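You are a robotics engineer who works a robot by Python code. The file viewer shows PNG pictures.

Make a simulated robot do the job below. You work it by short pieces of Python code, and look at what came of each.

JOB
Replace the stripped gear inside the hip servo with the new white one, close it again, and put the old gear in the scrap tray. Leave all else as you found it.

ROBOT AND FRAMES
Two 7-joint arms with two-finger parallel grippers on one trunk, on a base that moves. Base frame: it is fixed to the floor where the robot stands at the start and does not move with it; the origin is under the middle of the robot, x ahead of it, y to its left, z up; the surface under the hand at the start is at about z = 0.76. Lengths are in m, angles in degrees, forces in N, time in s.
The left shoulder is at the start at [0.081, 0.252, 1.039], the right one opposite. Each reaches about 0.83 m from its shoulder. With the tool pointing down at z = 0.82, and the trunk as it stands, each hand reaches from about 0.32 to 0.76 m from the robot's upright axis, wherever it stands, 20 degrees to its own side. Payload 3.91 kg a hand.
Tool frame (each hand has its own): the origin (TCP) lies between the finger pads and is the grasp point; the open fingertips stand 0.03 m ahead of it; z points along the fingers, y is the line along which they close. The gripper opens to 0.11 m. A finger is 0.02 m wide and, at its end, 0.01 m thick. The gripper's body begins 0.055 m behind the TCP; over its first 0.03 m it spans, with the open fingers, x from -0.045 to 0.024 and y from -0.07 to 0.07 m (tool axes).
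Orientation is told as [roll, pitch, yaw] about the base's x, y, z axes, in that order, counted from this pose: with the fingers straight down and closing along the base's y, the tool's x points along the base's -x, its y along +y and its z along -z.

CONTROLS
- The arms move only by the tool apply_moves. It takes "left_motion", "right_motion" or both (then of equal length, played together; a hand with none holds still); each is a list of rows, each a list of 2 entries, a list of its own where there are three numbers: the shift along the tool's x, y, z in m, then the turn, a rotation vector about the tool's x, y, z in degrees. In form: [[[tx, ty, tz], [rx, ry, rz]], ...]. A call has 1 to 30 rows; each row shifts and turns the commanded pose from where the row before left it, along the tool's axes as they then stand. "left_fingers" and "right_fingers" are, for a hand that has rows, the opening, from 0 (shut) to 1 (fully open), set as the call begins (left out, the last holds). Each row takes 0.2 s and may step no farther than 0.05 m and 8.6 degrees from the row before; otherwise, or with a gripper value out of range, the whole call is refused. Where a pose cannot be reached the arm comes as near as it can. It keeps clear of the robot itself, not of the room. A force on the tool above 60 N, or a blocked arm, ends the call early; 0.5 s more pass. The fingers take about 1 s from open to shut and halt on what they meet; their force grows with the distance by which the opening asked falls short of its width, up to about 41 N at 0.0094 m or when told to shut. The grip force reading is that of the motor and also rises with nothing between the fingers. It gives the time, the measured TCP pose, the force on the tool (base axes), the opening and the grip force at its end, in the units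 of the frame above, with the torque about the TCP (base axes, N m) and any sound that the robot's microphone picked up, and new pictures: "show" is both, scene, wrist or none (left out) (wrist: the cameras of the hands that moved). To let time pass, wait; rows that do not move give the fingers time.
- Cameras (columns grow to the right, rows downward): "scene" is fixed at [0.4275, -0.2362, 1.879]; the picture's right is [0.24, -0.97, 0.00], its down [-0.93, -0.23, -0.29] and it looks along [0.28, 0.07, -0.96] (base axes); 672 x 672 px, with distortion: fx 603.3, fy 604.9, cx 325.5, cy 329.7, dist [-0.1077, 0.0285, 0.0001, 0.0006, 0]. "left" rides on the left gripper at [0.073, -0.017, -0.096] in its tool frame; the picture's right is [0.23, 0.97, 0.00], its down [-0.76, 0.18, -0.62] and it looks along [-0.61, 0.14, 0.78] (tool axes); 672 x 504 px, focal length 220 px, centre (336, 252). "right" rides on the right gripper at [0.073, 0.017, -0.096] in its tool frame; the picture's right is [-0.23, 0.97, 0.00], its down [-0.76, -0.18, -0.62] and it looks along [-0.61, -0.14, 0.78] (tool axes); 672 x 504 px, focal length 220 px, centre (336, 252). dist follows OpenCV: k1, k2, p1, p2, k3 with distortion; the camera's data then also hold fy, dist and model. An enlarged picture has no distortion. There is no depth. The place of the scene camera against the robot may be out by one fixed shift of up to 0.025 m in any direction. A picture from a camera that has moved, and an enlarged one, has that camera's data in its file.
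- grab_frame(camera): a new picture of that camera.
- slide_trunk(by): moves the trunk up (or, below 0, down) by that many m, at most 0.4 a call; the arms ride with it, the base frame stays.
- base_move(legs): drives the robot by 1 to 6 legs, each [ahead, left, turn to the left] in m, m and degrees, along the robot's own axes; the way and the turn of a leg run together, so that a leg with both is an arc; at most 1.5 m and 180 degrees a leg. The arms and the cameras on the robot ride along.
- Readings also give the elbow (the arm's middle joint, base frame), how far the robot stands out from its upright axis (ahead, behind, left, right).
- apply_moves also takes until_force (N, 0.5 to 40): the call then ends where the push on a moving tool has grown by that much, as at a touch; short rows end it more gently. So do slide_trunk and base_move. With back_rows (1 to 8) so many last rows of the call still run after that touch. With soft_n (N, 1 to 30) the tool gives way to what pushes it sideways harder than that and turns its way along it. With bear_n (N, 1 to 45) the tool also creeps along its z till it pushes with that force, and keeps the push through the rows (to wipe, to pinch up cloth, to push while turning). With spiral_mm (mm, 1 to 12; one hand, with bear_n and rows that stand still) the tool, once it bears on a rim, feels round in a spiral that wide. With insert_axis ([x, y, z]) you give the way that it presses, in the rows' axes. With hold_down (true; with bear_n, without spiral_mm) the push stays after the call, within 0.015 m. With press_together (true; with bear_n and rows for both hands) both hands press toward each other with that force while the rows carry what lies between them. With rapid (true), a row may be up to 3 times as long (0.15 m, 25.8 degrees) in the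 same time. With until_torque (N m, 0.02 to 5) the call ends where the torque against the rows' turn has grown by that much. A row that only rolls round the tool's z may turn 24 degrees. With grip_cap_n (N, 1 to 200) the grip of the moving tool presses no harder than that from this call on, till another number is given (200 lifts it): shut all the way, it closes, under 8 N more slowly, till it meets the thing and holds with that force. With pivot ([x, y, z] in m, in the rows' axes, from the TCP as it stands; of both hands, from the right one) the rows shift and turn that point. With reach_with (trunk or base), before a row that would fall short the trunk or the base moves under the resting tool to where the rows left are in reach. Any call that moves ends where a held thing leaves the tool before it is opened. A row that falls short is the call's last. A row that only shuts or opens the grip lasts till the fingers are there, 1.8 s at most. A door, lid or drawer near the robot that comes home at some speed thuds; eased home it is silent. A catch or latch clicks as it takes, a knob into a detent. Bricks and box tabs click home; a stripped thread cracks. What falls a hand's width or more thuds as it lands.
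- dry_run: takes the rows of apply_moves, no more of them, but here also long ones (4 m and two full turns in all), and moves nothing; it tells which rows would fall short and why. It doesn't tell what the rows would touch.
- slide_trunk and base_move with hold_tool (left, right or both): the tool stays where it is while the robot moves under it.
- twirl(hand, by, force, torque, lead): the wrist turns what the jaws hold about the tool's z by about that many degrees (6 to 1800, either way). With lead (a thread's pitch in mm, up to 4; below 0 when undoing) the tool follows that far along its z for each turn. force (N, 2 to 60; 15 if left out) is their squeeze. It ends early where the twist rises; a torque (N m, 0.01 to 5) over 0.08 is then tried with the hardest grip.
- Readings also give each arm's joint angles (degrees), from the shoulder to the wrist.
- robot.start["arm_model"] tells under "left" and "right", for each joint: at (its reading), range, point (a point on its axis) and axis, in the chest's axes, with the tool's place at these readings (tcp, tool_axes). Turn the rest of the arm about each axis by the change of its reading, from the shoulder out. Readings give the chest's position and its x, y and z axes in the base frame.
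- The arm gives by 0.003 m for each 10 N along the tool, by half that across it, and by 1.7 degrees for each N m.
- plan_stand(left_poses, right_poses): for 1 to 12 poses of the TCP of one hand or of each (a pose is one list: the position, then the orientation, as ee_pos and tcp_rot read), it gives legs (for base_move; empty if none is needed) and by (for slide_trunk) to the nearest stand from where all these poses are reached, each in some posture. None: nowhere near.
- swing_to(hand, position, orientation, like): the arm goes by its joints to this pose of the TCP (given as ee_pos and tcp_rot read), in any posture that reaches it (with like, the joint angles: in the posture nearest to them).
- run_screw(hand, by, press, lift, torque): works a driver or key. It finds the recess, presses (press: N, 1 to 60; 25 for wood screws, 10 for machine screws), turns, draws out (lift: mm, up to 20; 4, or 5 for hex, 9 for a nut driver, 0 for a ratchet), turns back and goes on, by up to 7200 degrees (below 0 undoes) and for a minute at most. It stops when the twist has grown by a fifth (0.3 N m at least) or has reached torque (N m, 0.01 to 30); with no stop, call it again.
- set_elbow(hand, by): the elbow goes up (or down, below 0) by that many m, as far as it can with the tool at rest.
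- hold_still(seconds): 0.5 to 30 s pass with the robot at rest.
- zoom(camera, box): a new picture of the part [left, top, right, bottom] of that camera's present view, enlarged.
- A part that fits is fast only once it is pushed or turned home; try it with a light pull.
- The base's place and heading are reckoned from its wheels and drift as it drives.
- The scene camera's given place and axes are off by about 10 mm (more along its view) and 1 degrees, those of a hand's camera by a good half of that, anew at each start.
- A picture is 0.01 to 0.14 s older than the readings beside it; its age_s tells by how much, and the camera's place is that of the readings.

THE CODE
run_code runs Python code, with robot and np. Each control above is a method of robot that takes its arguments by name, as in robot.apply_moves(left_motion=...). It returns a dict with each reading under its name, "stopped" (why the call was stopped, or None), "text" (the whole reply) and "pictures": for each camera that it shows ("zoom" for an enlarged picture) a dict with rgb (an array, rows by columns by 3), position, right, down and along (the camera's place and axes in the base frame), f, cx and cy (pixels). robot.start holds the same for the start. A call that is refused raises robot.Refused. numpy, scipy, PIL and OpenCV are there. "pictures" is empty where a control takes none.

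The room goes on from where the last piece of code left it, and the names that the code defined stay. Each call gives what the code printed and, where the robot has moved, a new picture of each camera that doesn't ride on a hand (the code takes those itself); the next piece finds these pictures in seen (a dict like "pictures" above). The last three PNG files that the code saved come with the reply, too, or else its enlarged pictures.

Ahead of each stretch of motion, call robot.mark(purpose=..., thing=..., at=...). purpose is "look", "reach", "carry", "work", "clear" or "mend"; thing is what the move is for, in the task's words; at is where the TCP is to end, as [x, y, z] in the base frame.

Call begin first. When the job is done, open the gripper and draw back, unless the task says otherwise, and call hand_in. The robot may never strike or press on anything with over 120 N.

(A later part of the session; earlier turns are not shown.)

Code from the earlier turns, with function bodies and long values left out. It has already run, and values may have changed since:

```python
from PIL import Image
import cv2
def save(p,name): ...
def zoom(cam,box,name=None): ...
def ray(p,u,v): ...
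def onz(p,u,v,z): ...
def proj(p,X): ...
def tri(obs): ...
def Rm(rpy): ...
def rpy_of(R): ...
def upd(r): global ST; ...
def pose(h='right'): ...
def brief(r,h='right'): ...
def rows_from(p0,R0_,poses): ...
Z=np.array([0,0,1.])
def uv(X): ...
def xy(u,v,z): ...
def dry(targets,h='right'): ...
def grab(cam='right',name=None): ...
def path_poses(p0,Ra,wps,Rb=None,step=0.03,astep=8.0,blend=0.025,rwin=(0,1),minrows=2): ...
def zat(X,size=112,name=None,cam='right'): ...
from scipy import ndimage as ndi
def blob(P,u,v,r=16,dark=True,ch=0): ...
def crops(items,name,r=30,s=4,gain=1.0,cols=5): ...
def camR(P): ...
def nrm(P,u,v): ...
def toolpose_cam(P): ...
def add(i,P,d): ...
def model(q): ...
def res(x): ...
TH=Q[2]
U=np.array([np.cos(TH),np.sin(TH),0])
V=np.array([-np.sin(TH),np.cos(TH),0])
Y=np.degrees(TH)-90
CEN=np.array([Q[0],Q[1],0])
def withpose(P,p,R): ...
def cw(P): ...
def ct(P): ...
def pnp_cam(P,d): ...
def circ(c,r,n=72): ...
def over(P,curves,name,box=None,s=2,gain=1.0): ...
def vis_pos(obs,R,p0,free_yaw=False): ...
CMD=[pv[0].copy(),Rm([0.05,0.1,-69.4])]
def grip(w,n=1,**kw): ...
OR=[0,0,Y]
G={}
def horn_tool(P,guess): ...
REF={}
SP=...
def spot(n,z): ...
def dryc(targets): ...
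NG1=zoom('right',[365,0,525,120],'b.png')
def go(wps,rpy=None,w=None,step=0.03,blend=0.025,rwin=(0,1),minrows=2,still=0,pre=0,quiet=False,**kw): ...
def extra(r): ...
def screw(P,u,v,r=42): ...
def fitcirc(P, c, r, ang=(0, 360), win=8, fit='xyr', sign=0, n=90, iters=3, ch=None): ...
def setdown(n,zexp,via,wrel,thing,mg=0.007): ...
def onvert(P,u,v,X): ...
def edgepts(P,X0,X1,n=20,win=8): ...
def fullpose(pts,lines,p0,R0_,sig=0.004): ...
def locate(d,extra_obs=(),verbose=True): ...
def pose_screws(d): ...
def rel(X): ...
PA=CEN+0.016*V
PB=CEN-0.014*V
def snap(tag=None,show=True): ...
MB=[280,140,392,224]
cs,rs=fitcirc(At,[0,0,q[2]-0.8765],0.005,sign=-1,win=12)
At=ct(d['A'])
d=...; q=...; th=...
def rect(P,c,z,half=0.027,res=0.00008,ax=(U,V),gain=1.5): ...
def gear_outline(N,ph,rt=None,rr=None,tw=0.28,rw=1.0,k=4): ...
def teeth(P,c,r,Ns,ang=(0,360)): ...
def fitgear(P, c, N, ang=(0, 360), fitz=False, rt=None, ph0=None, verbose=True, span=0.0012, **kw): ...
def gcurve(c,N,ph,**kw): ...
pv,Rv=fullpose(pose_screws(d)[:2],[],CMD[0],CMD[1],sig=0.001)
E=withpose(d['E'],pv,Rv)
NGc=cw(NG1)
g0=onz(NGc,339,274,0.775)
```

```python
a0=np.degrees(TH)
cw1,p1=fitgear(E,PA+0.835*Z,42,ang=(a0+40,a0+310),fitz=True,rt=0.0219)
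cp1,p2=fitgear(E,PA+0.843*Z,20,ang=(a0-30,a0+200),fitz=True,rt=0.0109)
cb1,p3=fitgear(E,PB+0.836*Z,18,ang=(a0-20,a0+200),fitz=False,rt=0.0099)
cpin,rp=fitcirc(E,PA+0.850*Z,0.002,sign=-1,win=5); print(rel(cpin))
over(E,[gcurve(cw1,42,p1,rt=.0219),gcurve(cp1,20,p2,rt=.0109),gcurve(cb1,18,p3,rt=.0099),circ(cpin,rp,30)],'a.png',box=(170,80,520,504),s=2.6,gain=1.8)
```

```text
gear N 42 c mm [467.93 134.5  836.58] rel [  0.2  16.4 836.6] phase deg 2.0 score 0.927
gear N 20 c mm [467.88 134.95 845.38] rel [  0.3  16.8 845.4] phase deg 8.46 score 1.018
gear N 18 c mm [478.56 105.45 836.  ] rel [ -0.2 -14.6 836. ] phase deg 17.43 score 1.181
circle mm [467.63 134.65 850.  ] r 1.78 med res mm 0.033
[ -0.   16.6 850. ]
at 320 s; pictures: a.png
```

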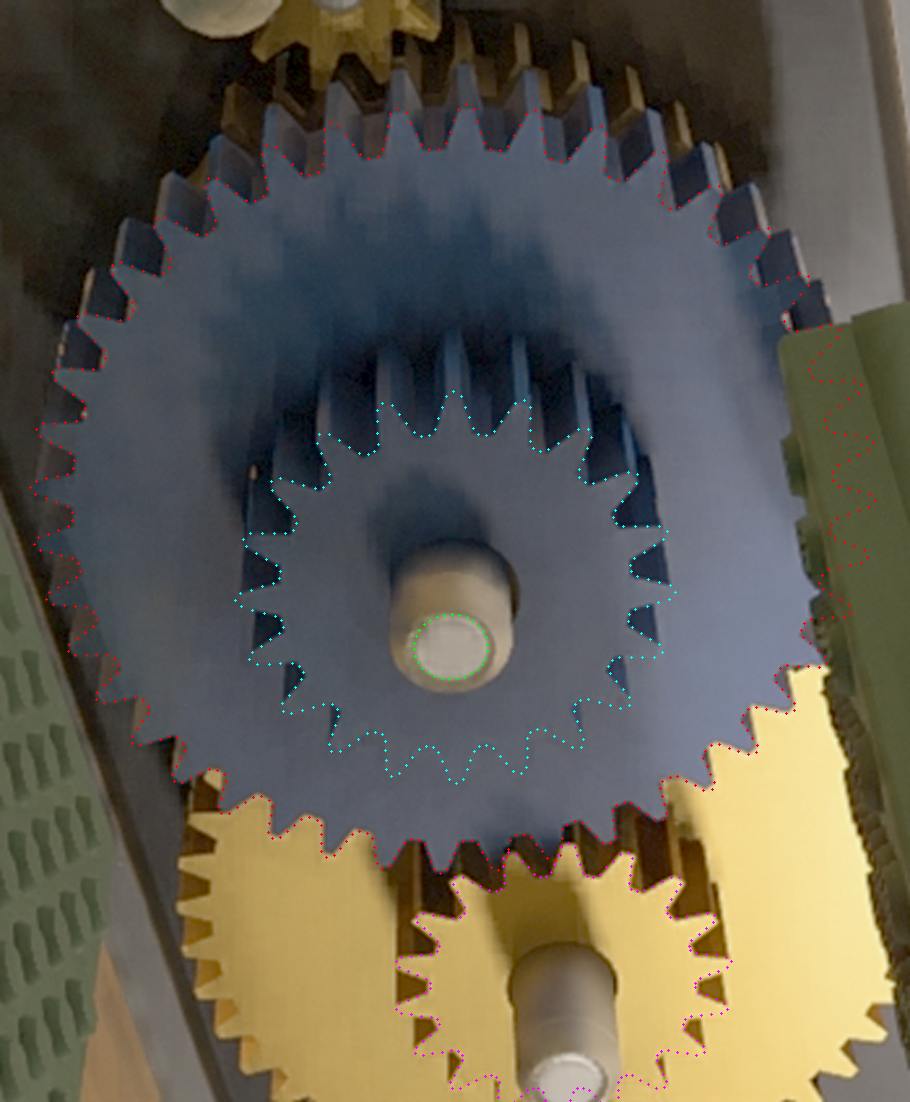

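```python
CMD[0]=pv.copy()
G['blue']=PA+0.8677*Z
go([G['blue']],OR,step=0.005,still=1)
grip(0.0,grip_cap_n=25)
GB=[275,155,405,253]
def snapE(tag=None,name=None):
    d=snap(tag,False); d['E']=zoom('right',GB,name); d['vis']=fullpose(pose_screws(d)[:2],[],CMD[0],CMD[1],sig=0.001) if np.linalg.norm((CMD[0]-CEN)[:2])<0.05 else None; return d
d=snapE('blue_on','a.png'); pv,Rv=d['vis']; E=withpose(d['E'],pv,Rv)
fitgear(E,PA+0.8357*Z,42,ang=[(a0+45,a0+135),(a0+250,a0+290)],rt=0.0219); fitgear(E,PA+0.8438*Z,20,ang=(a0+20,a0+160),rt=0.0109)
robot.mark(purpose='carry',thing=th,at=list(spot('blue',0.798)))
go([G['blue']+0.030*Z],step=0.008,until_force=10)
d=snapE('blue_up','b.png'); save(d['C'],'c.png')
```

```text
t 321.0 pos [0.4703, 0.1335, 0.8681] rot [-0.1, 0.0, -68.9] F [-0.5, -1.3, -0.5] T [0.01, -0.03, 0.03] w 0.036 g 0.1 stopped None
   read-cmd mm [ 2.4 -0.6  0.4] {}
t 322.2 pos [0.4701, 0.1325, 0.868] rot [-0.2, 0.0, -68.8] F [-2.5, -0.7, 0.3] T [-0.02, 0.06, -0.04] w 0.018 g 21.5 stopped None
   read-cmd mm [ 2.2 -1.6  0.3] {'right_mean force': [-1.02, -0.57, 0.3]}
pose [0.4682 0.1326 0.869 ] d uvz mm [-0.23 -1.48  1.34] rpy [ -0.     0.   -69.05] res 0.25 1.4
gear N 42 c mm [467.6  133.79 835.7 ] rel [ -0.3  15.8 835.7] phase deg 1.68 score 0.88
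gear N 20 c mm [467.62 133.91 843.8 ] rel [ -0.3  15.9 843.8] phase deg 8.01 score 0.963
t 323.9 pos [0.4703, 0.1336, 0.8974] rot [0.0, 0.0, -68.7] F [-0.4, 0.4, -0.7] T [-0.02, 0.0, -0.02] w 0.018 g 21.8 stopped None
   read-cmd mm [ 2.4 -0.5 -0.3] {}
pose [0.4695 0.1328 0.8982] d uvz mm [ 1.08 -1.82  0.48] rpy [ -0.     0.   -69.07] res 0.24 1.2
at 324 s; pictures: scene, a.png, b.png, c.png
```

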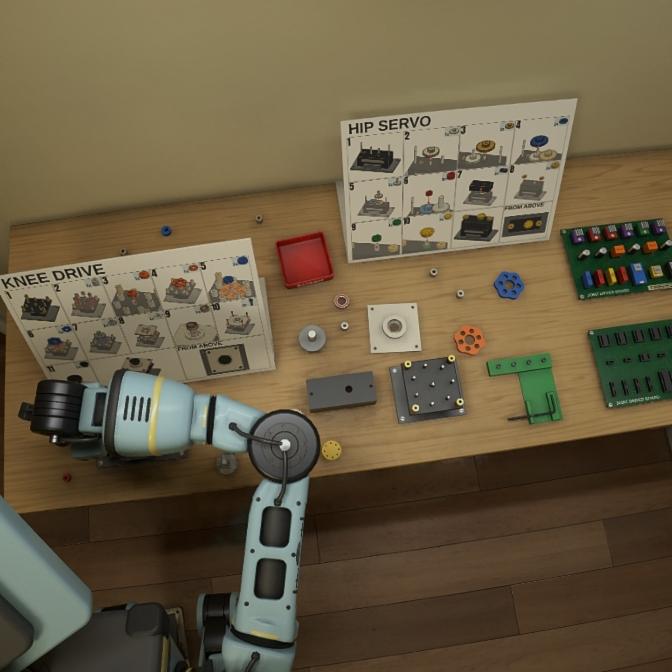

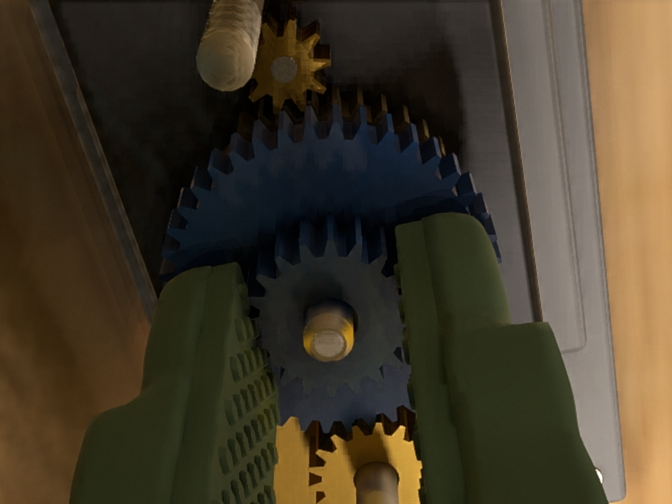

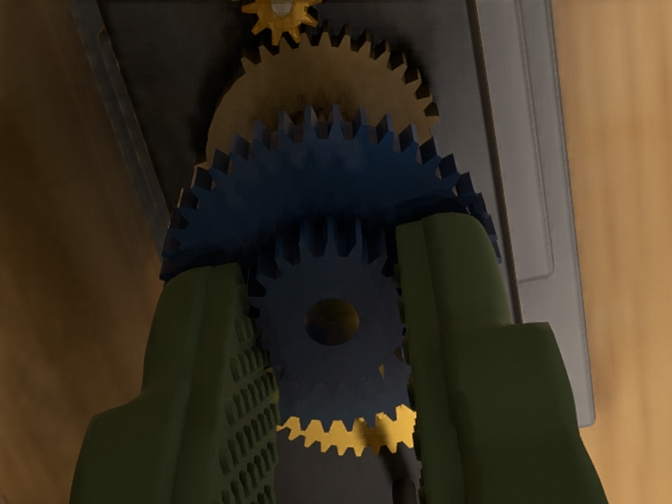

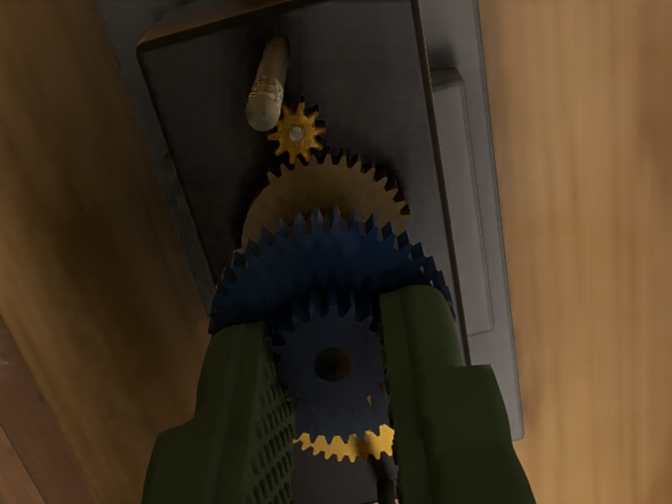

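```python
CMD[0]=CMD[0]+0.0005*U-0.0016*V+0.0007*Z
def settle(t=0.6):
    r=upd(robot.hold_still(seconds=t)); return r
if setdown('blue',0.7995,[G['blue']+0.056*Z,xy(0.44,-0.19,0.925),spot('blue',0.885)],0.034,th,mg=0.009):
    REF['blue_rel']['E']=zoom('right',GB,'c.png')
    G['brass']=PB+0.8607*Z; th='brass gear of the hip servo'
    robot.mark(purpose='reach',thing=th,at=list(G['brass']))
    go([spot('blue',0.895),xy(0.46,-0.15,0.92),PB+0.915*Z,PB+0.875*Z],step=0.04,blend=[0.04,0.03,0.02]); brief(settle())
    d=snapE('brass_pre','a.png'); d['G']=zoom('right',[270,110,400,208],'b.png')
```

```text
t 326.6 pos [0.4926, -0.1071, 0.8103] rot [-0.1, 0.0, -68.7] F [-0.1, 0.6, -0.5] T [-0.01, -0.02, -0.02] w 0.018 g 21.4 stopped None
   read-cmd mm [2.1 0.  1.8] {}
t 328.2 pos [0.4925, -0.1069, 0.7991] rot [-0.1, 0.0, -68.7] F [-0.2, -0.4, -0.3] T [-0.04, -0.02, 0.01] w 0.018 g 21.6 stopped stopped in row 5 (right hand): the force on the tool changed by as much as was asked; the commanded pose now lies on the row's line, as far along as the tool got
   read-cmd mm [2.  0.2 0. ] {}
t 328.7 pos [0.4925, -0.1069, 0.7991] rot [-0.1, 0.0, -68.7] F [0.6, 1.1, -0.2] T [0.02, -0.02, 0.03] w 0.0341 g 0.1 stopped None
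   read-cmd mm [2.  0.2 0. ] {'right_mean force': [0.01, -0.3, 0.03]}
t 331.6 pos [0.4801, 0.1069, 0.8751] rot [-0.1, 0.0, -68.7] F [0.1, -0.4, 0.7] T [0.03, 0.02, 0.0] w 0.0341 g 0.2 stopped None
   read-cmd mm [1.5 0.9 0.1] {}
t 332.2 pos [0.4799, 0.107, 0.8748] rot [-0.1, 0.0, -68.7] F [0.3, 0.4, 0.0] T [-0.02, -0.02, 0.01] w 0.0341 g 0.0 stopped None
pose [0.4779 0.1057 0.8741] d uvz mm [-0.77 -0.04 -0.94] rpy [  0.01  -0.   -69.03] res 0.28 1.4
at 332 s; pictures: scene, c.png, a.png, b.png
```

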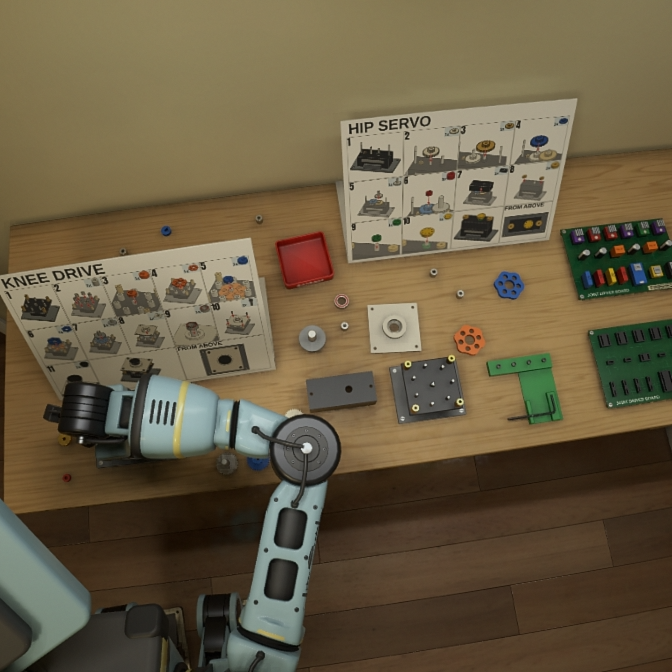

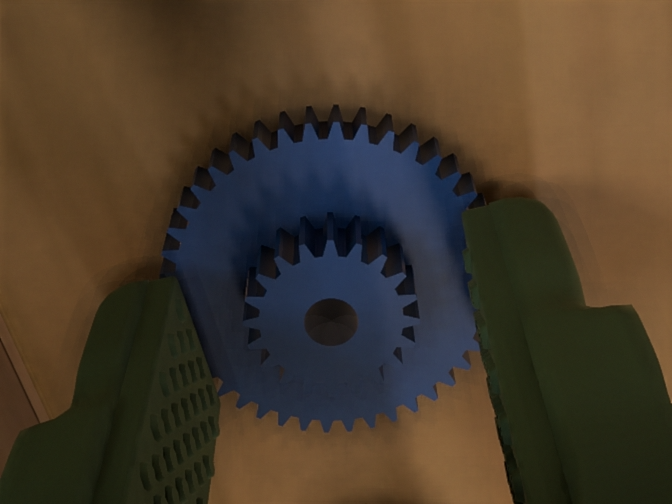

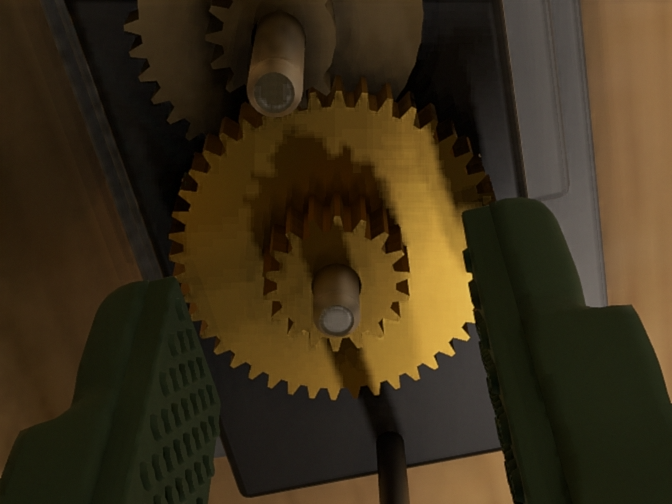

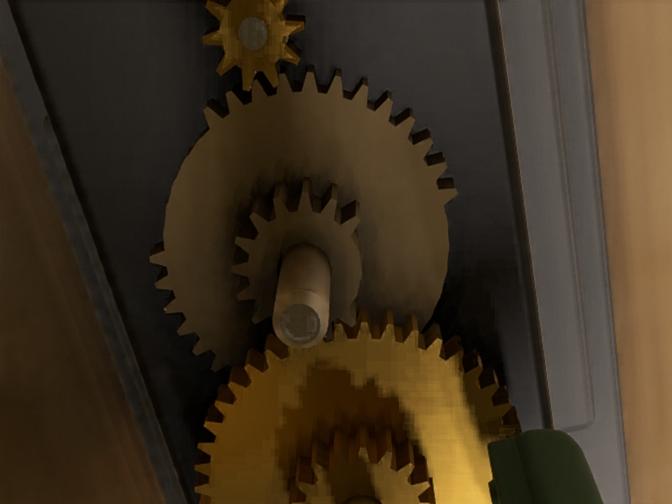

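```python
pv,Rv=d['vis']; E=withpose(d['E'],pv,Rv); Gp=withpose(d['G'],pv,Rv)
fitgear(E,PB+0.8287*Z,44,ang=(a0+40,a0+310),rt=0.0229); fitgear(E,PB+0.8367*Z,18,rt=0.0099)
fitgear(Gp,PA+0.8217*Z,38,ang=(a0+20,a0+110),rt=0.0199); fitgear(Gp,PA+0.8297*Z,16,ang=(a0+40,a0+200),rt=0.0089)
PM=PA+0.024*V; fitgear(Gp,PM+0.8227*Z,10,rt=0.0059,rw=0.85)
print(onvert(E,336,320,PB),onvert(Gp,301,324,PA))
CMD[0]=pv.copy()
G['brass']=PB+0.8607*Z
go([G['brass']],OR,step=0.005,still=1)
grip(0.0,grip_cap_n=25)
d=snapE('brass_on','a.png'); pv,Rv=d['vis']; E=withpose(d['E'],pv,Rv)
fitgear(E,PB+0.8287*Z,44,ang=[(a0+45,a0+135),(a0+255,a0+285)],rt=0.0229)
robot.mark(purpose='carry',thing=th,at=list(spot('brass',0.798)))
go([G['brass']+0.036*Z],step=0.008,until_force=10)
d=snapE('brass_up','b.png'); save(d['C'],'c.png')
```

```text
gear N 44 c mm [478.27 105.7  828.7 ] rel [ -0.4 -14.2 828.7] phase deg 6.95 score 0.978
gear N 18 c mm [478.26 105.72 836.7 ] rel [ -0.4 -14.2 836.7] phase deg 17.01 score 0.885
gear N 38 c mm [467.48 133.88 821.7 ] rel [ -0.4  16.  821.7] phase deg 0.1 score 1.251
gear N 16 c mm [467.44 133.83 829.7 ] rel [ -0.5  15.9 829.7] phase deg 5.76 score 1.06
gear N 10 c mm [459.02 156.72 822.7 ] rel [ -0.2  40.3 822.7] phase deg 14.28 score 0.969
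(array([0.4781, 0.106 , 0.8462]), np.float64(0.0004932147677823494)) (array([0.4677, 0.1341, 0.8495]), np.float64(0.0002053346167094533))
t 333.4 pos [0.4791, 0.1074, 0.8612] rot [-0.1, 0.0, -68.7] F [0.3, 0.1, 0.0] T [0.01, -0.01, 0.03] w 0.0341 g 0.1 stopped None
   read-cmd mm [0.5 1.4 0.5] {}
t 334.6 pos [0.4789, 0.1073, 0.8612] rot [-0.3, 0.0, -68.7] F [-2.4, -0.4, -0.6] T [-0.01, 0.08, 0.05] w 0.0162 g 22.4 stopped None
   read-cmd mm [0.3 1.3 0.5] {'right_mean force': [-1.05, -0.52, 0.15]}
pose [0.4782 0.1063 0.8614] d uvz mm [-0.26  0.39  0.73] rpy [  0.01  -0.   -68.97] res 0.3 2.4
gear N 44 c mm [478.37 105.7  828.7 ] rel [ -0.3 -14.3 828.7] phase deg 7.07 score 0.793
t 336.6 pos [0.4801, 0.108, 0.8989] rot [-0.1, 0.1, -68.9] F [0.3, -0.1, -1.5] T [0.0, 0.0, -0.02] w 0.0162 g 22.7 stopped None
   read-cmd mm [1.5 2.  2.2] {}
pose [0.4787 0.1058 0.8981] d uvz mm [ 0.04 -0.23  1.41] rpy [  0.    -0.   -69.04] res 0.29 1.4
at 337 s; pictures: scene, a.png, b.png, c.png
```

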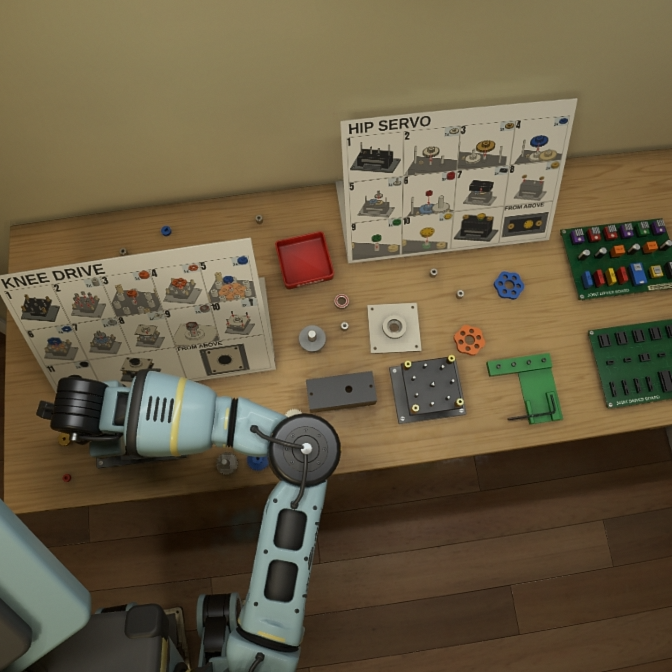

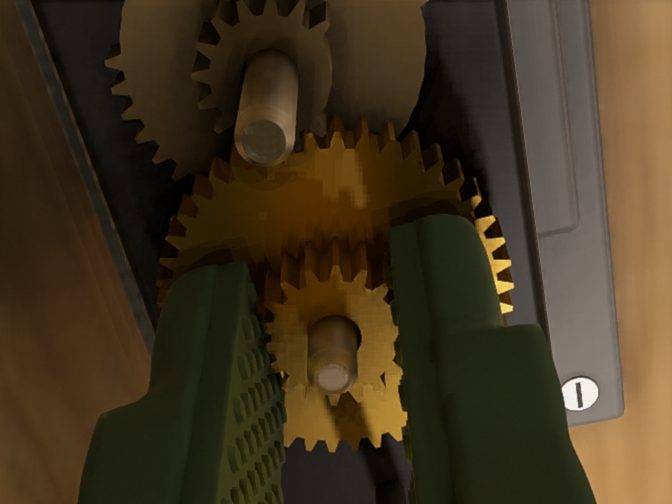

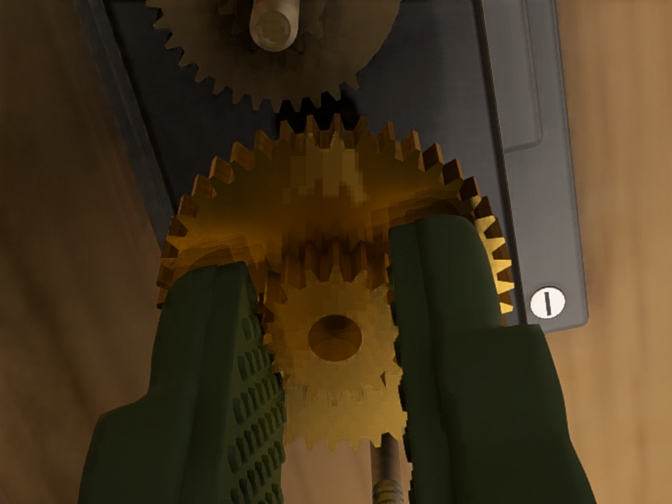

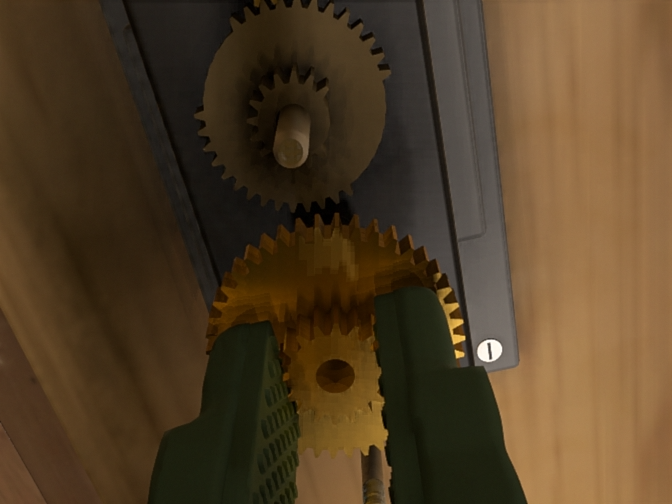

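```python
CMD[0]=CMD[0]+0.0007*Z
if setdown('brass',0.799,[G['brass']+0.063*Z,xy(0.49,-0.19,0.925),spot('brass',0.885)],0.032,th,mg=0.009):
    REF['brass_rel']['E']=zoom('right',GB,'c.png')
    G['old']=PA+0.8537*Z; th='stripped gear'
    robot.mark(purpose='reach',thing=th,at=list(G['old']))
    go([spot('brass',0.895),xy(0.485,-0.15,0.92),PA+0.915*Z,PA+0.868*Z],step=0.04,blend=[0.04,0.03,0.02]); brief(settle())
    d=snapE('old_pre','a.png'); save(d['C'],'b.png')
    pv,Rv=d['vis']; E=withpose(d['E'],pv,Rv)
    fitgear(E,PA+0.8217*Z,38,ang=(a0+40,a0+110),rt=0.0199); fitgear(E,PA+0.8297*Z,16,ang=(a0+40,a0+200),rt=0.0089); fitgear(withpose(d['C'],pv,Rv),PM+0.8227*Z,10,rt=0.0059,rw=0.85)
```

```text
t 339.2 pos [0.5748, -0.0868, 0.8076] rot [-0.1, 0.1, -68.9] F [-0.1, -0.1, -0.8] T [-0.02, 0.01, -0.01] w 0.0162 g 22.4 stopped None
   read-cmd mm [ 1.4 -0.6 -0.4] {}
t 340.8 pos [0.5757, -0.0847, 0.7985] rot [-0.1, 0.1, -68.9] F [0.3, 0.0, 0.5] T [0.06, -0.03, 0.02] w 0.0162 g 22.3 stopped stopped in row 5 (right hand): the force on the tool changed by as much as was asked; the commanded pose now lies on the row's line, as far along as the tool got
   read-cmd mm [2.3 1.5 0. ] {}
t 341.4 pos [0.5757, -0.0847, 0.7984] rot [0.0, 0.1, -68.9] F [0.3, -0.1, 0.0] T [-0.02, 0.0, 0.0] w 0.0324 g 0.0 stopped None
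   read-cmd mm [ 2.3  1.5 -0.1] {'right_mean force': [0.34, 0.14, 0.04]}
t 344.4 pos [0.4697, 0.1363, 0.8687] rot [0.0, 0.1, -68.9] F [0.0, 0.7, -0.4] T [0.0, 0.0, 0.02] w 0.0324 g 0.0 stopped None
   read-cmd mm [1.8 2.2 0.7] {}
t 345.0 pos [0.4696, 0.1364, 0.8687] rot [-0.1, 0.1, -68.9] F [0.9, -0.6, -0.8] T [0.03, 0.01, -0.01] w 0.0324 g 0.0 stopped None
pose [0.4686 0.1354 0.869 ] d uvz mm [1.13 0.99 1.01] rpy [ -0.     0.   -69.05] res 0.26 1.6
gear N 38 c mm [467.45 133.91 821.7 ] rel [ -0.4  16.  821.7] phase deg 0.07 score 1.242
gear N 16 c mm [467.38 133.82 829.7 ] rel [ -0.5  15.9 829.7] phase deg 5.4 score 0.926
gear N 10 c mm [459.01 156.91 822.7 ] rel [ -0.1  40.5 822.7] phase deg 13.89 score 0.893
at 345 s; pictures: scene, c.png, a.png, b.png
```

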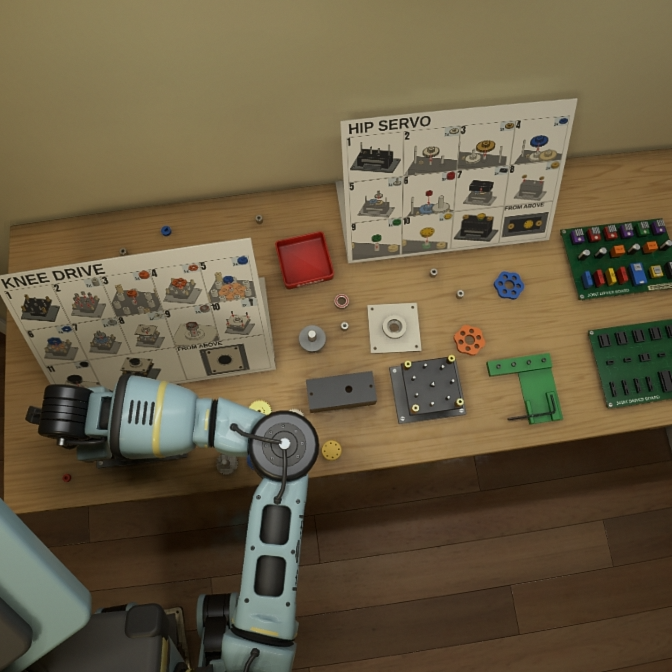

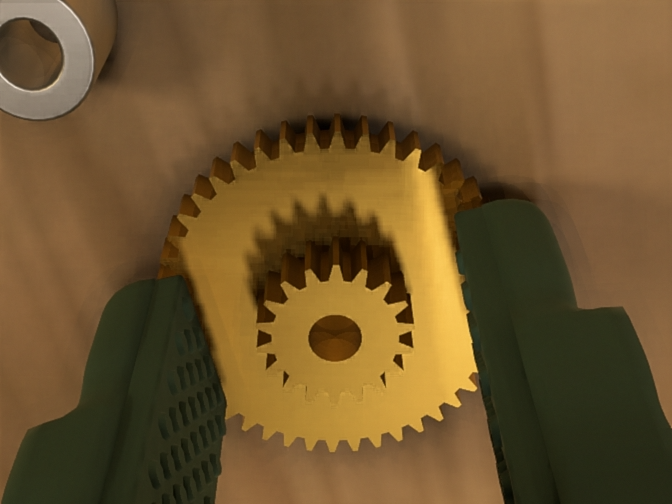

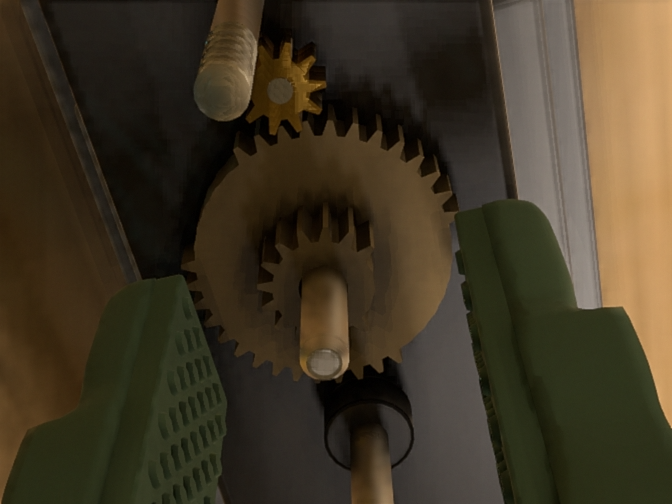

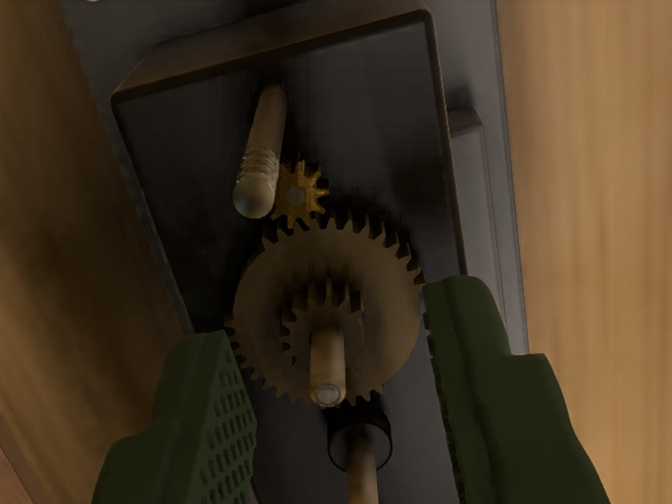

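```python
CMD[0]=pv.copy()
G['old']=PA-0.0003*U+0.8540*Z
go([G['old']],OR,step=0.005,still=1)
grip(0.0,grip_cap_n=25)
d=snapE('old_on','a.png'); pv,Rv=d['vis']; E=withpose(d['E'],pv,Rv)
fitgear(E,PA+0.8217*Z,38,ang=(a0+40,a0+110),rt=0.0199)
robot.mark(purpose='carry',thing=th,at=list(spot('old',0.798)))
go([G['old']+0.042*Z],step=0.008,until_force=10)
d=snapE('old_up','b.png'); save(d['C'],'c.png')
```

```text
t 346.2 pos [0.4682, 0.1343, 0.8523] rot [0.0, 0.1, -68.9] F [0.0, 0.0, 0.7] T [0.01, -0.01, 0.03] w 0.0324 g 0.0 stopped None
   read-cmd mm [ 0.6  0.3 -1.7] {}
t 347.4 pos [0.4683, 0.1343, 0.8522] rot [0.0, 0.1, -68.9] F [0.2, 0.4, -0.1] T [0.0, 0.01, 0.0] w 0.0141 g 22.2 stopped None
   read-cmd mm [ 0.7  0.3 -1.8] {'right_mean force': [0.08, -0.15, -0.11]}
pose [0.4675 0.1336 0.8531] d uvz mm [-0.23 -0.33 -0.89] rpy [ -0.     0.   -69.04] res 0.26 1.6
gear N 38 c mm [467.41 133.88 821.7 ] rel [ -0.5  16.  821.7] phase deg 0.07 score 1.118
t 349.6 pos [0.4684, 0.1343, 0.8946] rot [0.0, 0.1, -68.9] F [0.5, -0.1, -0.2] T [-0.01, 0.02, -0.01] w 0.0141 g 22.4 stopped None
   read-cmd mm [ 0.8  0.3 -1.4] {}
pose [0.468  0.133  0.8949] d uvz mm [ 0.07 -1.01 -1.12] rpy [ -0.     0.   -69.06] res 0.26 1.4
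at 350 s; pictures: scene, a.png, b.png, c.png
```

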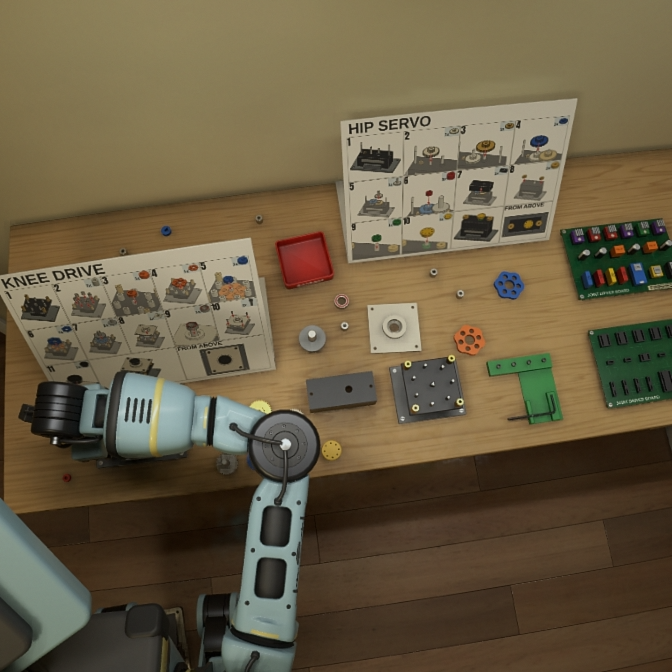

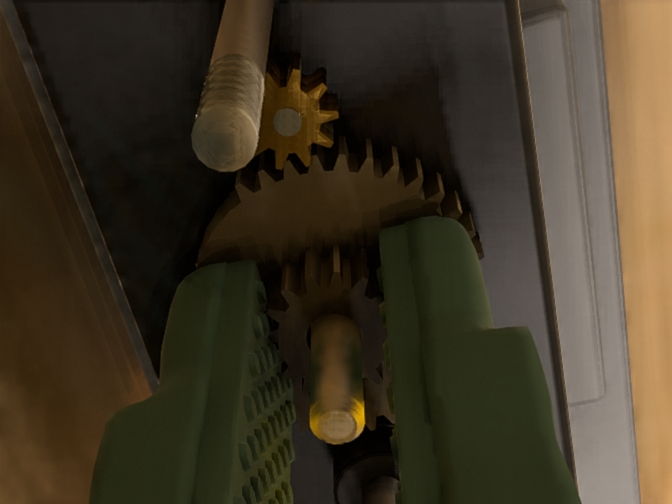

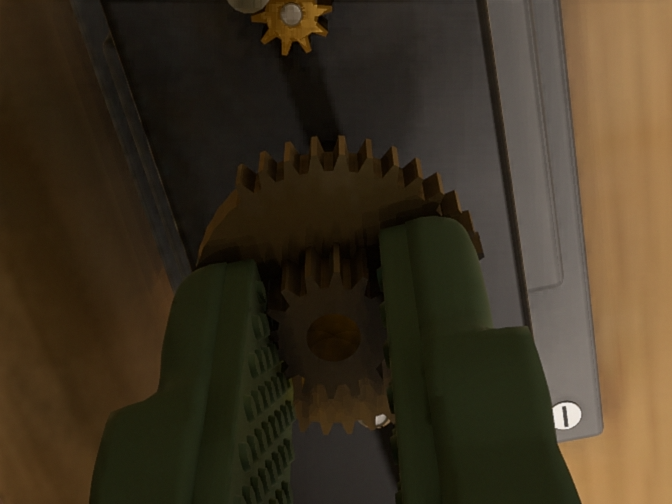

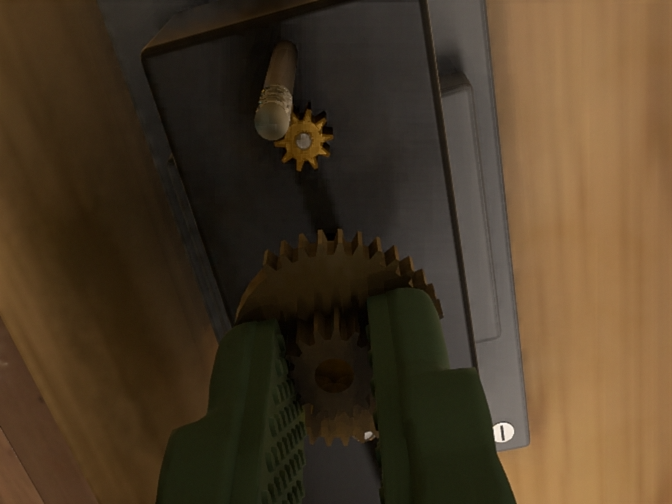

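```python
CMD[0]=CMD[0]-0.0006*V-0.001*Z
if setdown('old',0.7975,[G['old']+0.069*Z,xy(0.45,-0.22,0.925),spot('old',0.885)],0.030,th,mg=0.009):
    REF['old_rel']['E']=zoom('right',GB,'c.png')
    SP['new']=(0.4845,-0.346); th='new white gear'
    robot.mark(purpose='reach',thing=th,at=list(spot('new',0.798)))
    go([spot('old',0.85),spot('new',0.85),spot('new',0.812)],step=0.04,blend=[0.035,0.025]); brief(settle())
    d=snapE('new_pre','a.png'); save(d['C'],'b.png')
    Et=ct(d['E']); c0=onz(Et,336,290,CMD[0][2]-0.774); print(c0)
```

```text
t 353.5 pos [0.5602, -0.2826, 0.8063] rot [0.0, 0.1, -68.9] F [0.2, 0.1, 0.3] T [-0.04, -0.01, -0.02] w 0.0141 g 22.7 stopped None
   read-cmd mm [ 2.   2.1 -0.2] {}
t 355.0 pos [0.5591, -0.2843, 0.797] rot [0.0, 0.1, -68.9] F [-0.3, 0.4, 0.3] T [-0.01, 0.02, 0.02] w 0.0141 g 22.3 stopped stopped in row 5 (right hand): the force on the tool changed by as much as was asked; the commanded pose now lies on the row's line, as far along as the tool got
   read-cmd mm [0.9 0.4 0. ] {}
t 355.5 pos [0.559, -0.2843, 0.797] rot [0.0, 0.1, -68.9] F [0.5, 0.4, -0.2] T [0.03, 0.0, 0.04] w 0.0301 g 0.1 stopped None
   read-cmd mm [0.8 0.4 0. ] {'right_mean force': [0.18, -0.05, -0.01]}
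t 357.6 pos [0.5778, -0.1495, 0.8103] rot [0.0, 0.1, -68.9] F [-0.2, 0.2, 0.1] T [0.02, 0.04, -0.01] w 0.0301 g 0.0 stopped None
   read-cmd mm [ 1.8  1.  -1.7] {}
t 358.2 pos [0.578, -0.1495, 0.8103] rot [0.0, 0.1, -68.9] F [0.2, -1.4, 0.0] T [-0.02, -0.01, 0.0] w 0.0301 g 0.0 stopped None
[-0.001   0.0001  0.038 ]
at 358 s; pictures: scene, c.png, a.png, b.png
```

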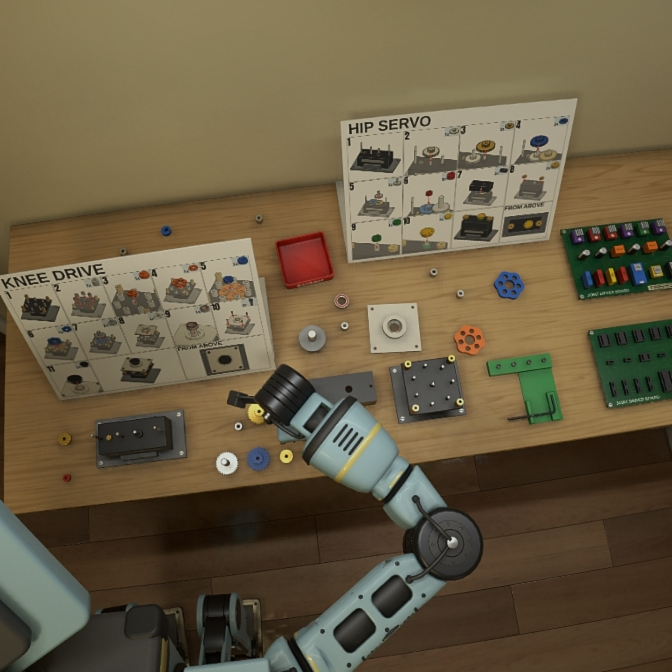

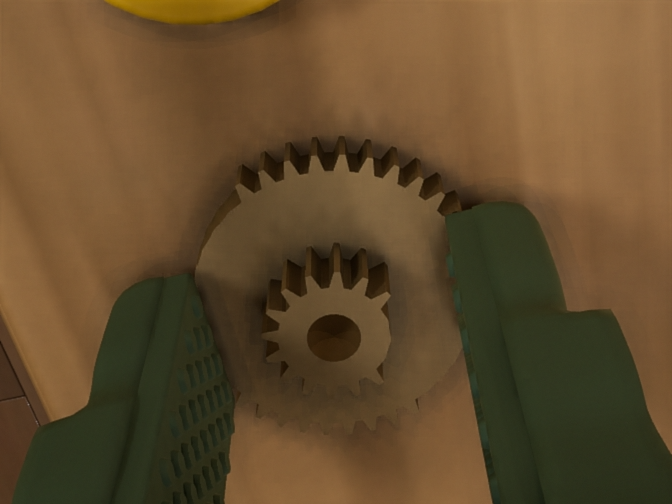

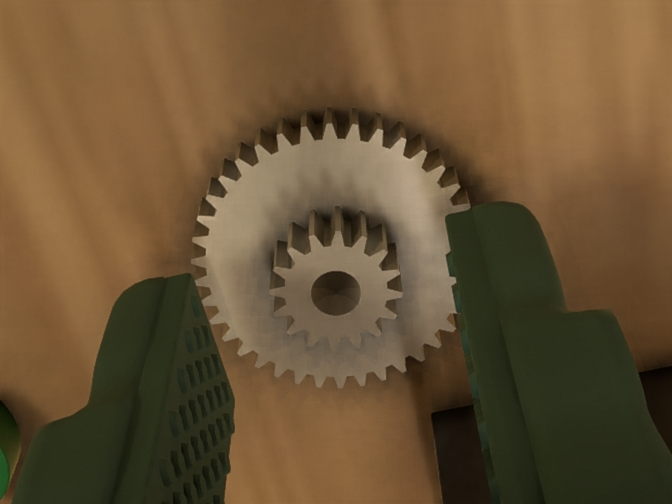

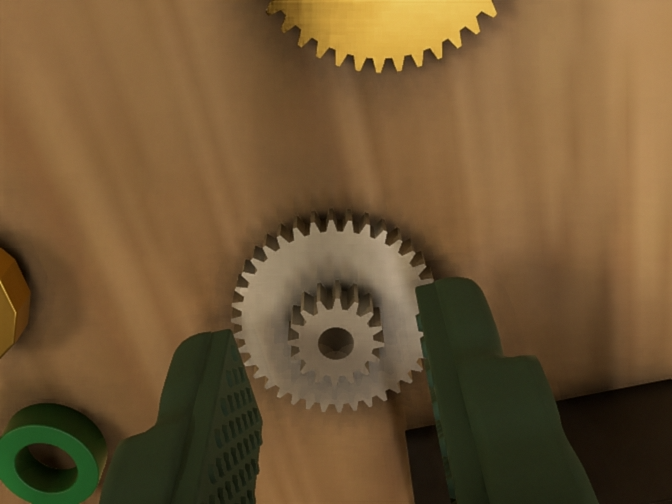

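```python
Eo=ct(REF['old_rel']['E'])
co,pho=fitgear(Eo,[0,0,0.0314],38,ang=[(-22,60),(150,200)],rt=0.0199,fitz=True)
cb,rb=fitcirc(Eo,[0,0,0.0234],0.0033,win=6)
cn,phn=fitgear(Et,[-0.001,0,0.045],38,ang=(-250,60),rt=0.0199,fitz=True)
cn2,phn2=fitgear(Et,[cn[0],cn[1],cn[2]-0.008],16,rt=0.0089)
cb2,rb2=fitcirc(Et,[cn[0],cn[1],cn[2]-0.008],0.0033,win=6)
over(Et,[gcurve(cn,38,phn,rt=.0199),gcurve(cn2,16,phn2,rt=.0089),circ(cb2,rb2,30)],'a.png',box=(170,90,500,400),s=3,gain=1.4)
for k in ('old_on','old_up'): fitgear(ct(REF[k]['E']),[0,0,0.0314],38,ang=[(-22,50)],rt=0.0199)
fitgear(Eo,[0,0,0.0314],38,ang=[(-22,50)],rt=0.0199)
```

```text
gear N 38 c mm [ 0.54  0.06 30.73] rel  phase deg 6.81 score 0.875
circle mm [ 0.17 -0.   23.4 ] r 3.29 med res mm 0.001
gear N 38 c mm [-0.85  0.16 44.73] rel  phase deg 1.43 score 0.913
gear N 16 c mm [-0.8   0.15 36.73] rel  phase deg 15.06 score 0.744
circle mm [-0.83  0.14 36.73] r 3.25 med res mm 0.013
gear N 38 c mm [ 0.32  0.06 31.4 ] rel  phase deg 6.62 score 1.114
gear N 38 c mm [ 0.24 -0.01 31.4 ] rel  phase deg 6.77 score 0.773
gear N 38 c mm [ 0.24  0.12 31.4 ] rel  phase deg 6.42 score 1.192
at 358 s; pictures: a.png
```

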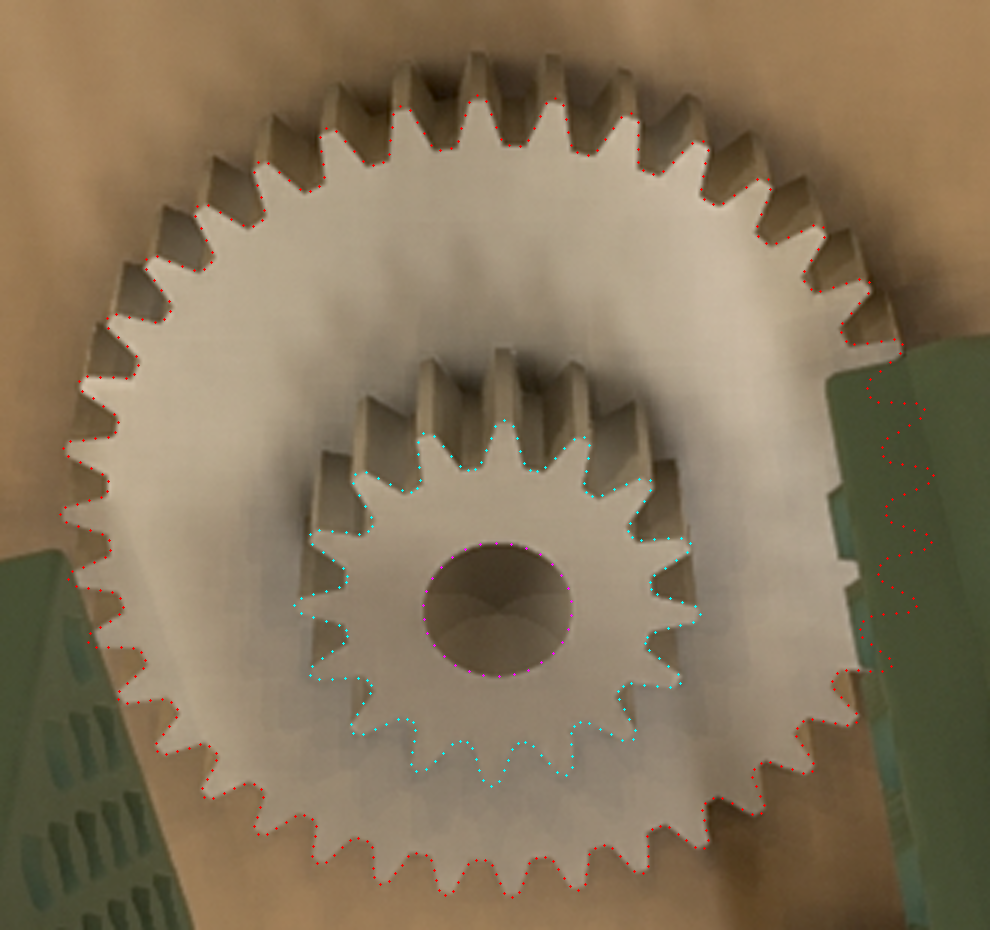

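```python
tgt=CMD[0]+CMD[1]@np.array([-0.00105,0.00016,0.0135])
go([tgt],[0,0,Y-3.7],step=0.005,still=1)
grip(0.0,grip_cap_n=30)
d=snapE('new_on','a.png'); Et=ct(d['E']); fitgear(Et,[0,0,0.0318],38,ang=[(-55,55),(165,195)],rt=0.0199,fitz=True); fitcirc(Et,[0,0,0.0238],0.0033,win=6)
robot.mark(purpose='carry',thing=th,at=list(G['old']))
go([tgt+0.10*Z,xy(0.485,-0.16,0.925),G['old']+0.068*Z,G['old']+0.040*Z],OR,step=0.04,blend=[0.045,0.03,0.02]); brief(settle())
d=snapE('new_hover','b.png'); save(d['C'],'c.png'); Et=ct(d['E']); fitgear(Et,[0,0,0.0318],38,ang=[(-55,55),(165,195)],rt=0.0199,fitz=True); fitcirc(Et,[0,0,0.0238],0.0033,win=6)
```

```text
t 359.2 pos [0.5771, -0.152, 0.7983] rot [0.0, 0.1, -72.5] F [-0.6, 0.1, -0.3] T [0.0, 0.03, 0.01] w 0.0301 g 0.0 stopped None
   read-cmd mm [ 0.5 -0.6 -0.2] {}
t 360.3 pos [0.5774, -0.1515, 0.7981] rot [-0.1, 0.0, -72.6] F [0.6, 0.0, -0.8] T [0.0, 0.0, -0.01] w 0.0141 g 24.4 stopped None
   read-cmd mm [ 0.8 -0.1 -0.4] {'right_mean force': [0.06, 0.0, 0.04]}
gear N 38 c mm [ 0.03  0.06 32.11] rel  phase deg 6.96 score 1.011
circle mm [ 0.24  0.1  23.8 ] r 3.25 med res mm 0.015
t 363.7 pos [0.4686, 0.1332, 0.8934] rot [-0.1, 0.3, -68.8] F [-0.2, -0.2, 0.1] T [0.02, 0.01, 0.0] w 0.0141 g 24.4 stopped None
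   read-cmd mm [ 1.  -0.8 -0.6] {}
t 364.3 pos [0.4686, 0.1333, 0.8933] rot [-0.2, 0.3, -68.8] F [-0.5, 0.3, -0.4] T [0.02, 0.04, 0.03] w 0.0141 g 24.3 stopped None
pose [0.4665 0.1334 0.8944] d uvz mm [-1.23 -0.17  0.38] rpy [ -0.     0.   -69.08] res 0.18 0.7
gear N 38 c mm [-0.11 -0.02 32.39] rel  phase deg 7.08 score 0.686
circle mm [ 0.26  0.1  23.8 ] r 3.31 med res mm 0.005
at 364 s; pictures: scene, a.png, b.png, c.png
```

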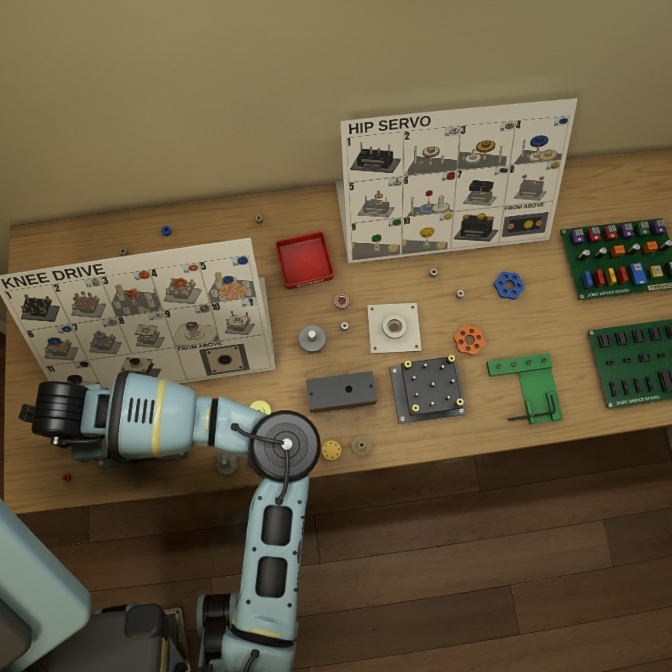

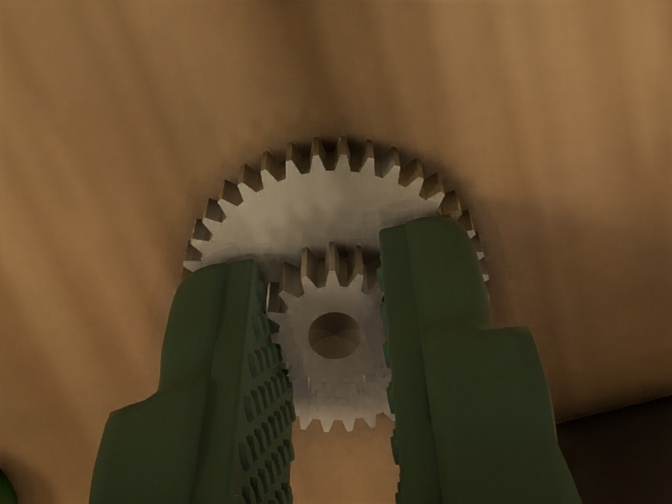

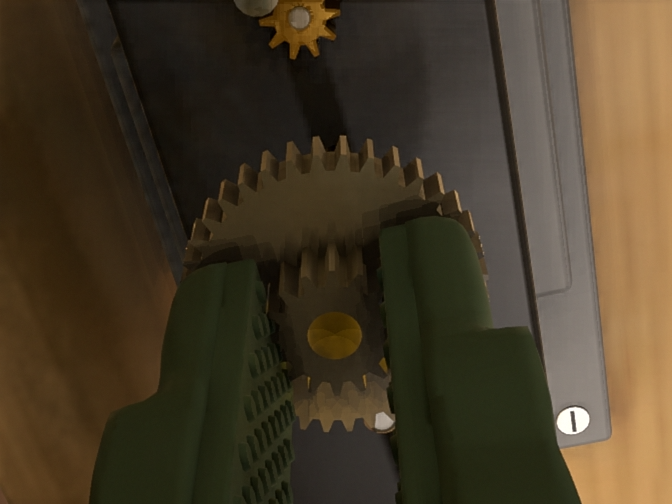

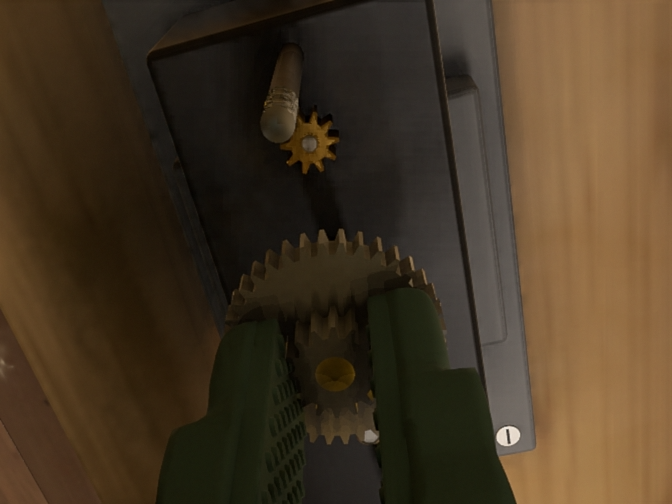

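```python
pv,Rv=d['vis']; CMD[0]=pv.copy()
T=np.array([0.4675,0.1337,0])
robot.mark(purpose='carry',thing=th,at=list(T+0.8535*Z))
go([T+0.8895*Z],step=0.004,minrows=2)
r=go([T+0.8515*Z],step=0.005,until_force=6)
d=snapE('new_in','a.png'); save(d['C'],'b.png'); pv,Rv=d['vis']; E=withpose(d['E'],pv,Rv)
Et=ct(d['E']); cn,_=fitgear(Et,[0,0,0.0318],38,ang=[(-55,55),(165,195)],rt=0.0199)
fitgear(withpose(d['E'],pv,Rv),PM+0.8227*Z,10,rt=0.0059,rw=0.85); print('wheel top z',pv[2]-cn[2])
```

```text
t 365.1 pos [0.4681, 0.1352, 0.8895] rot [-0.2, 0.3, -68.8] F [0.2, 0.5, -1.1] T [0.02, 0.03, -0.01] w 0.0141 g 24.2 stopped None
   read-cmd mm [0.6 1.5 0. ] {}
t 368.1 pos [0.4675, 0.1333, 0.8541] rot [0.0, 0.2, -68.8] F [0.1, 0.7, 0.4] T [0.0, -0.02, -0.01] w 0.0141 g 24.2 stopped stopped in row 11 (right hand): the force on the tool changed by as much as was asked; the commanded pose now lies on the row's line, as far along as the tool got
   read-cmd mm [ 0.  -0.4  0. ] {}
pose [0.4673 0.1344 0.8549] d uvz mm [0.09 0.69 0.81] rpy [ -0.     0.   -69.08] res 0.16 0.6
gear N 38 c mm [ 0.17  0.06 31.8 ] rel  phase deg 7.21 score 1.019
gear N 10 c mm [458.98 157.09 822.7 ] rel [ -0.1  40.7 822.7] phase deg 14.22 score 0.973
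wheel top z 0.823110373657028
at 368 s; pictures: scene, a.png, b.png
```

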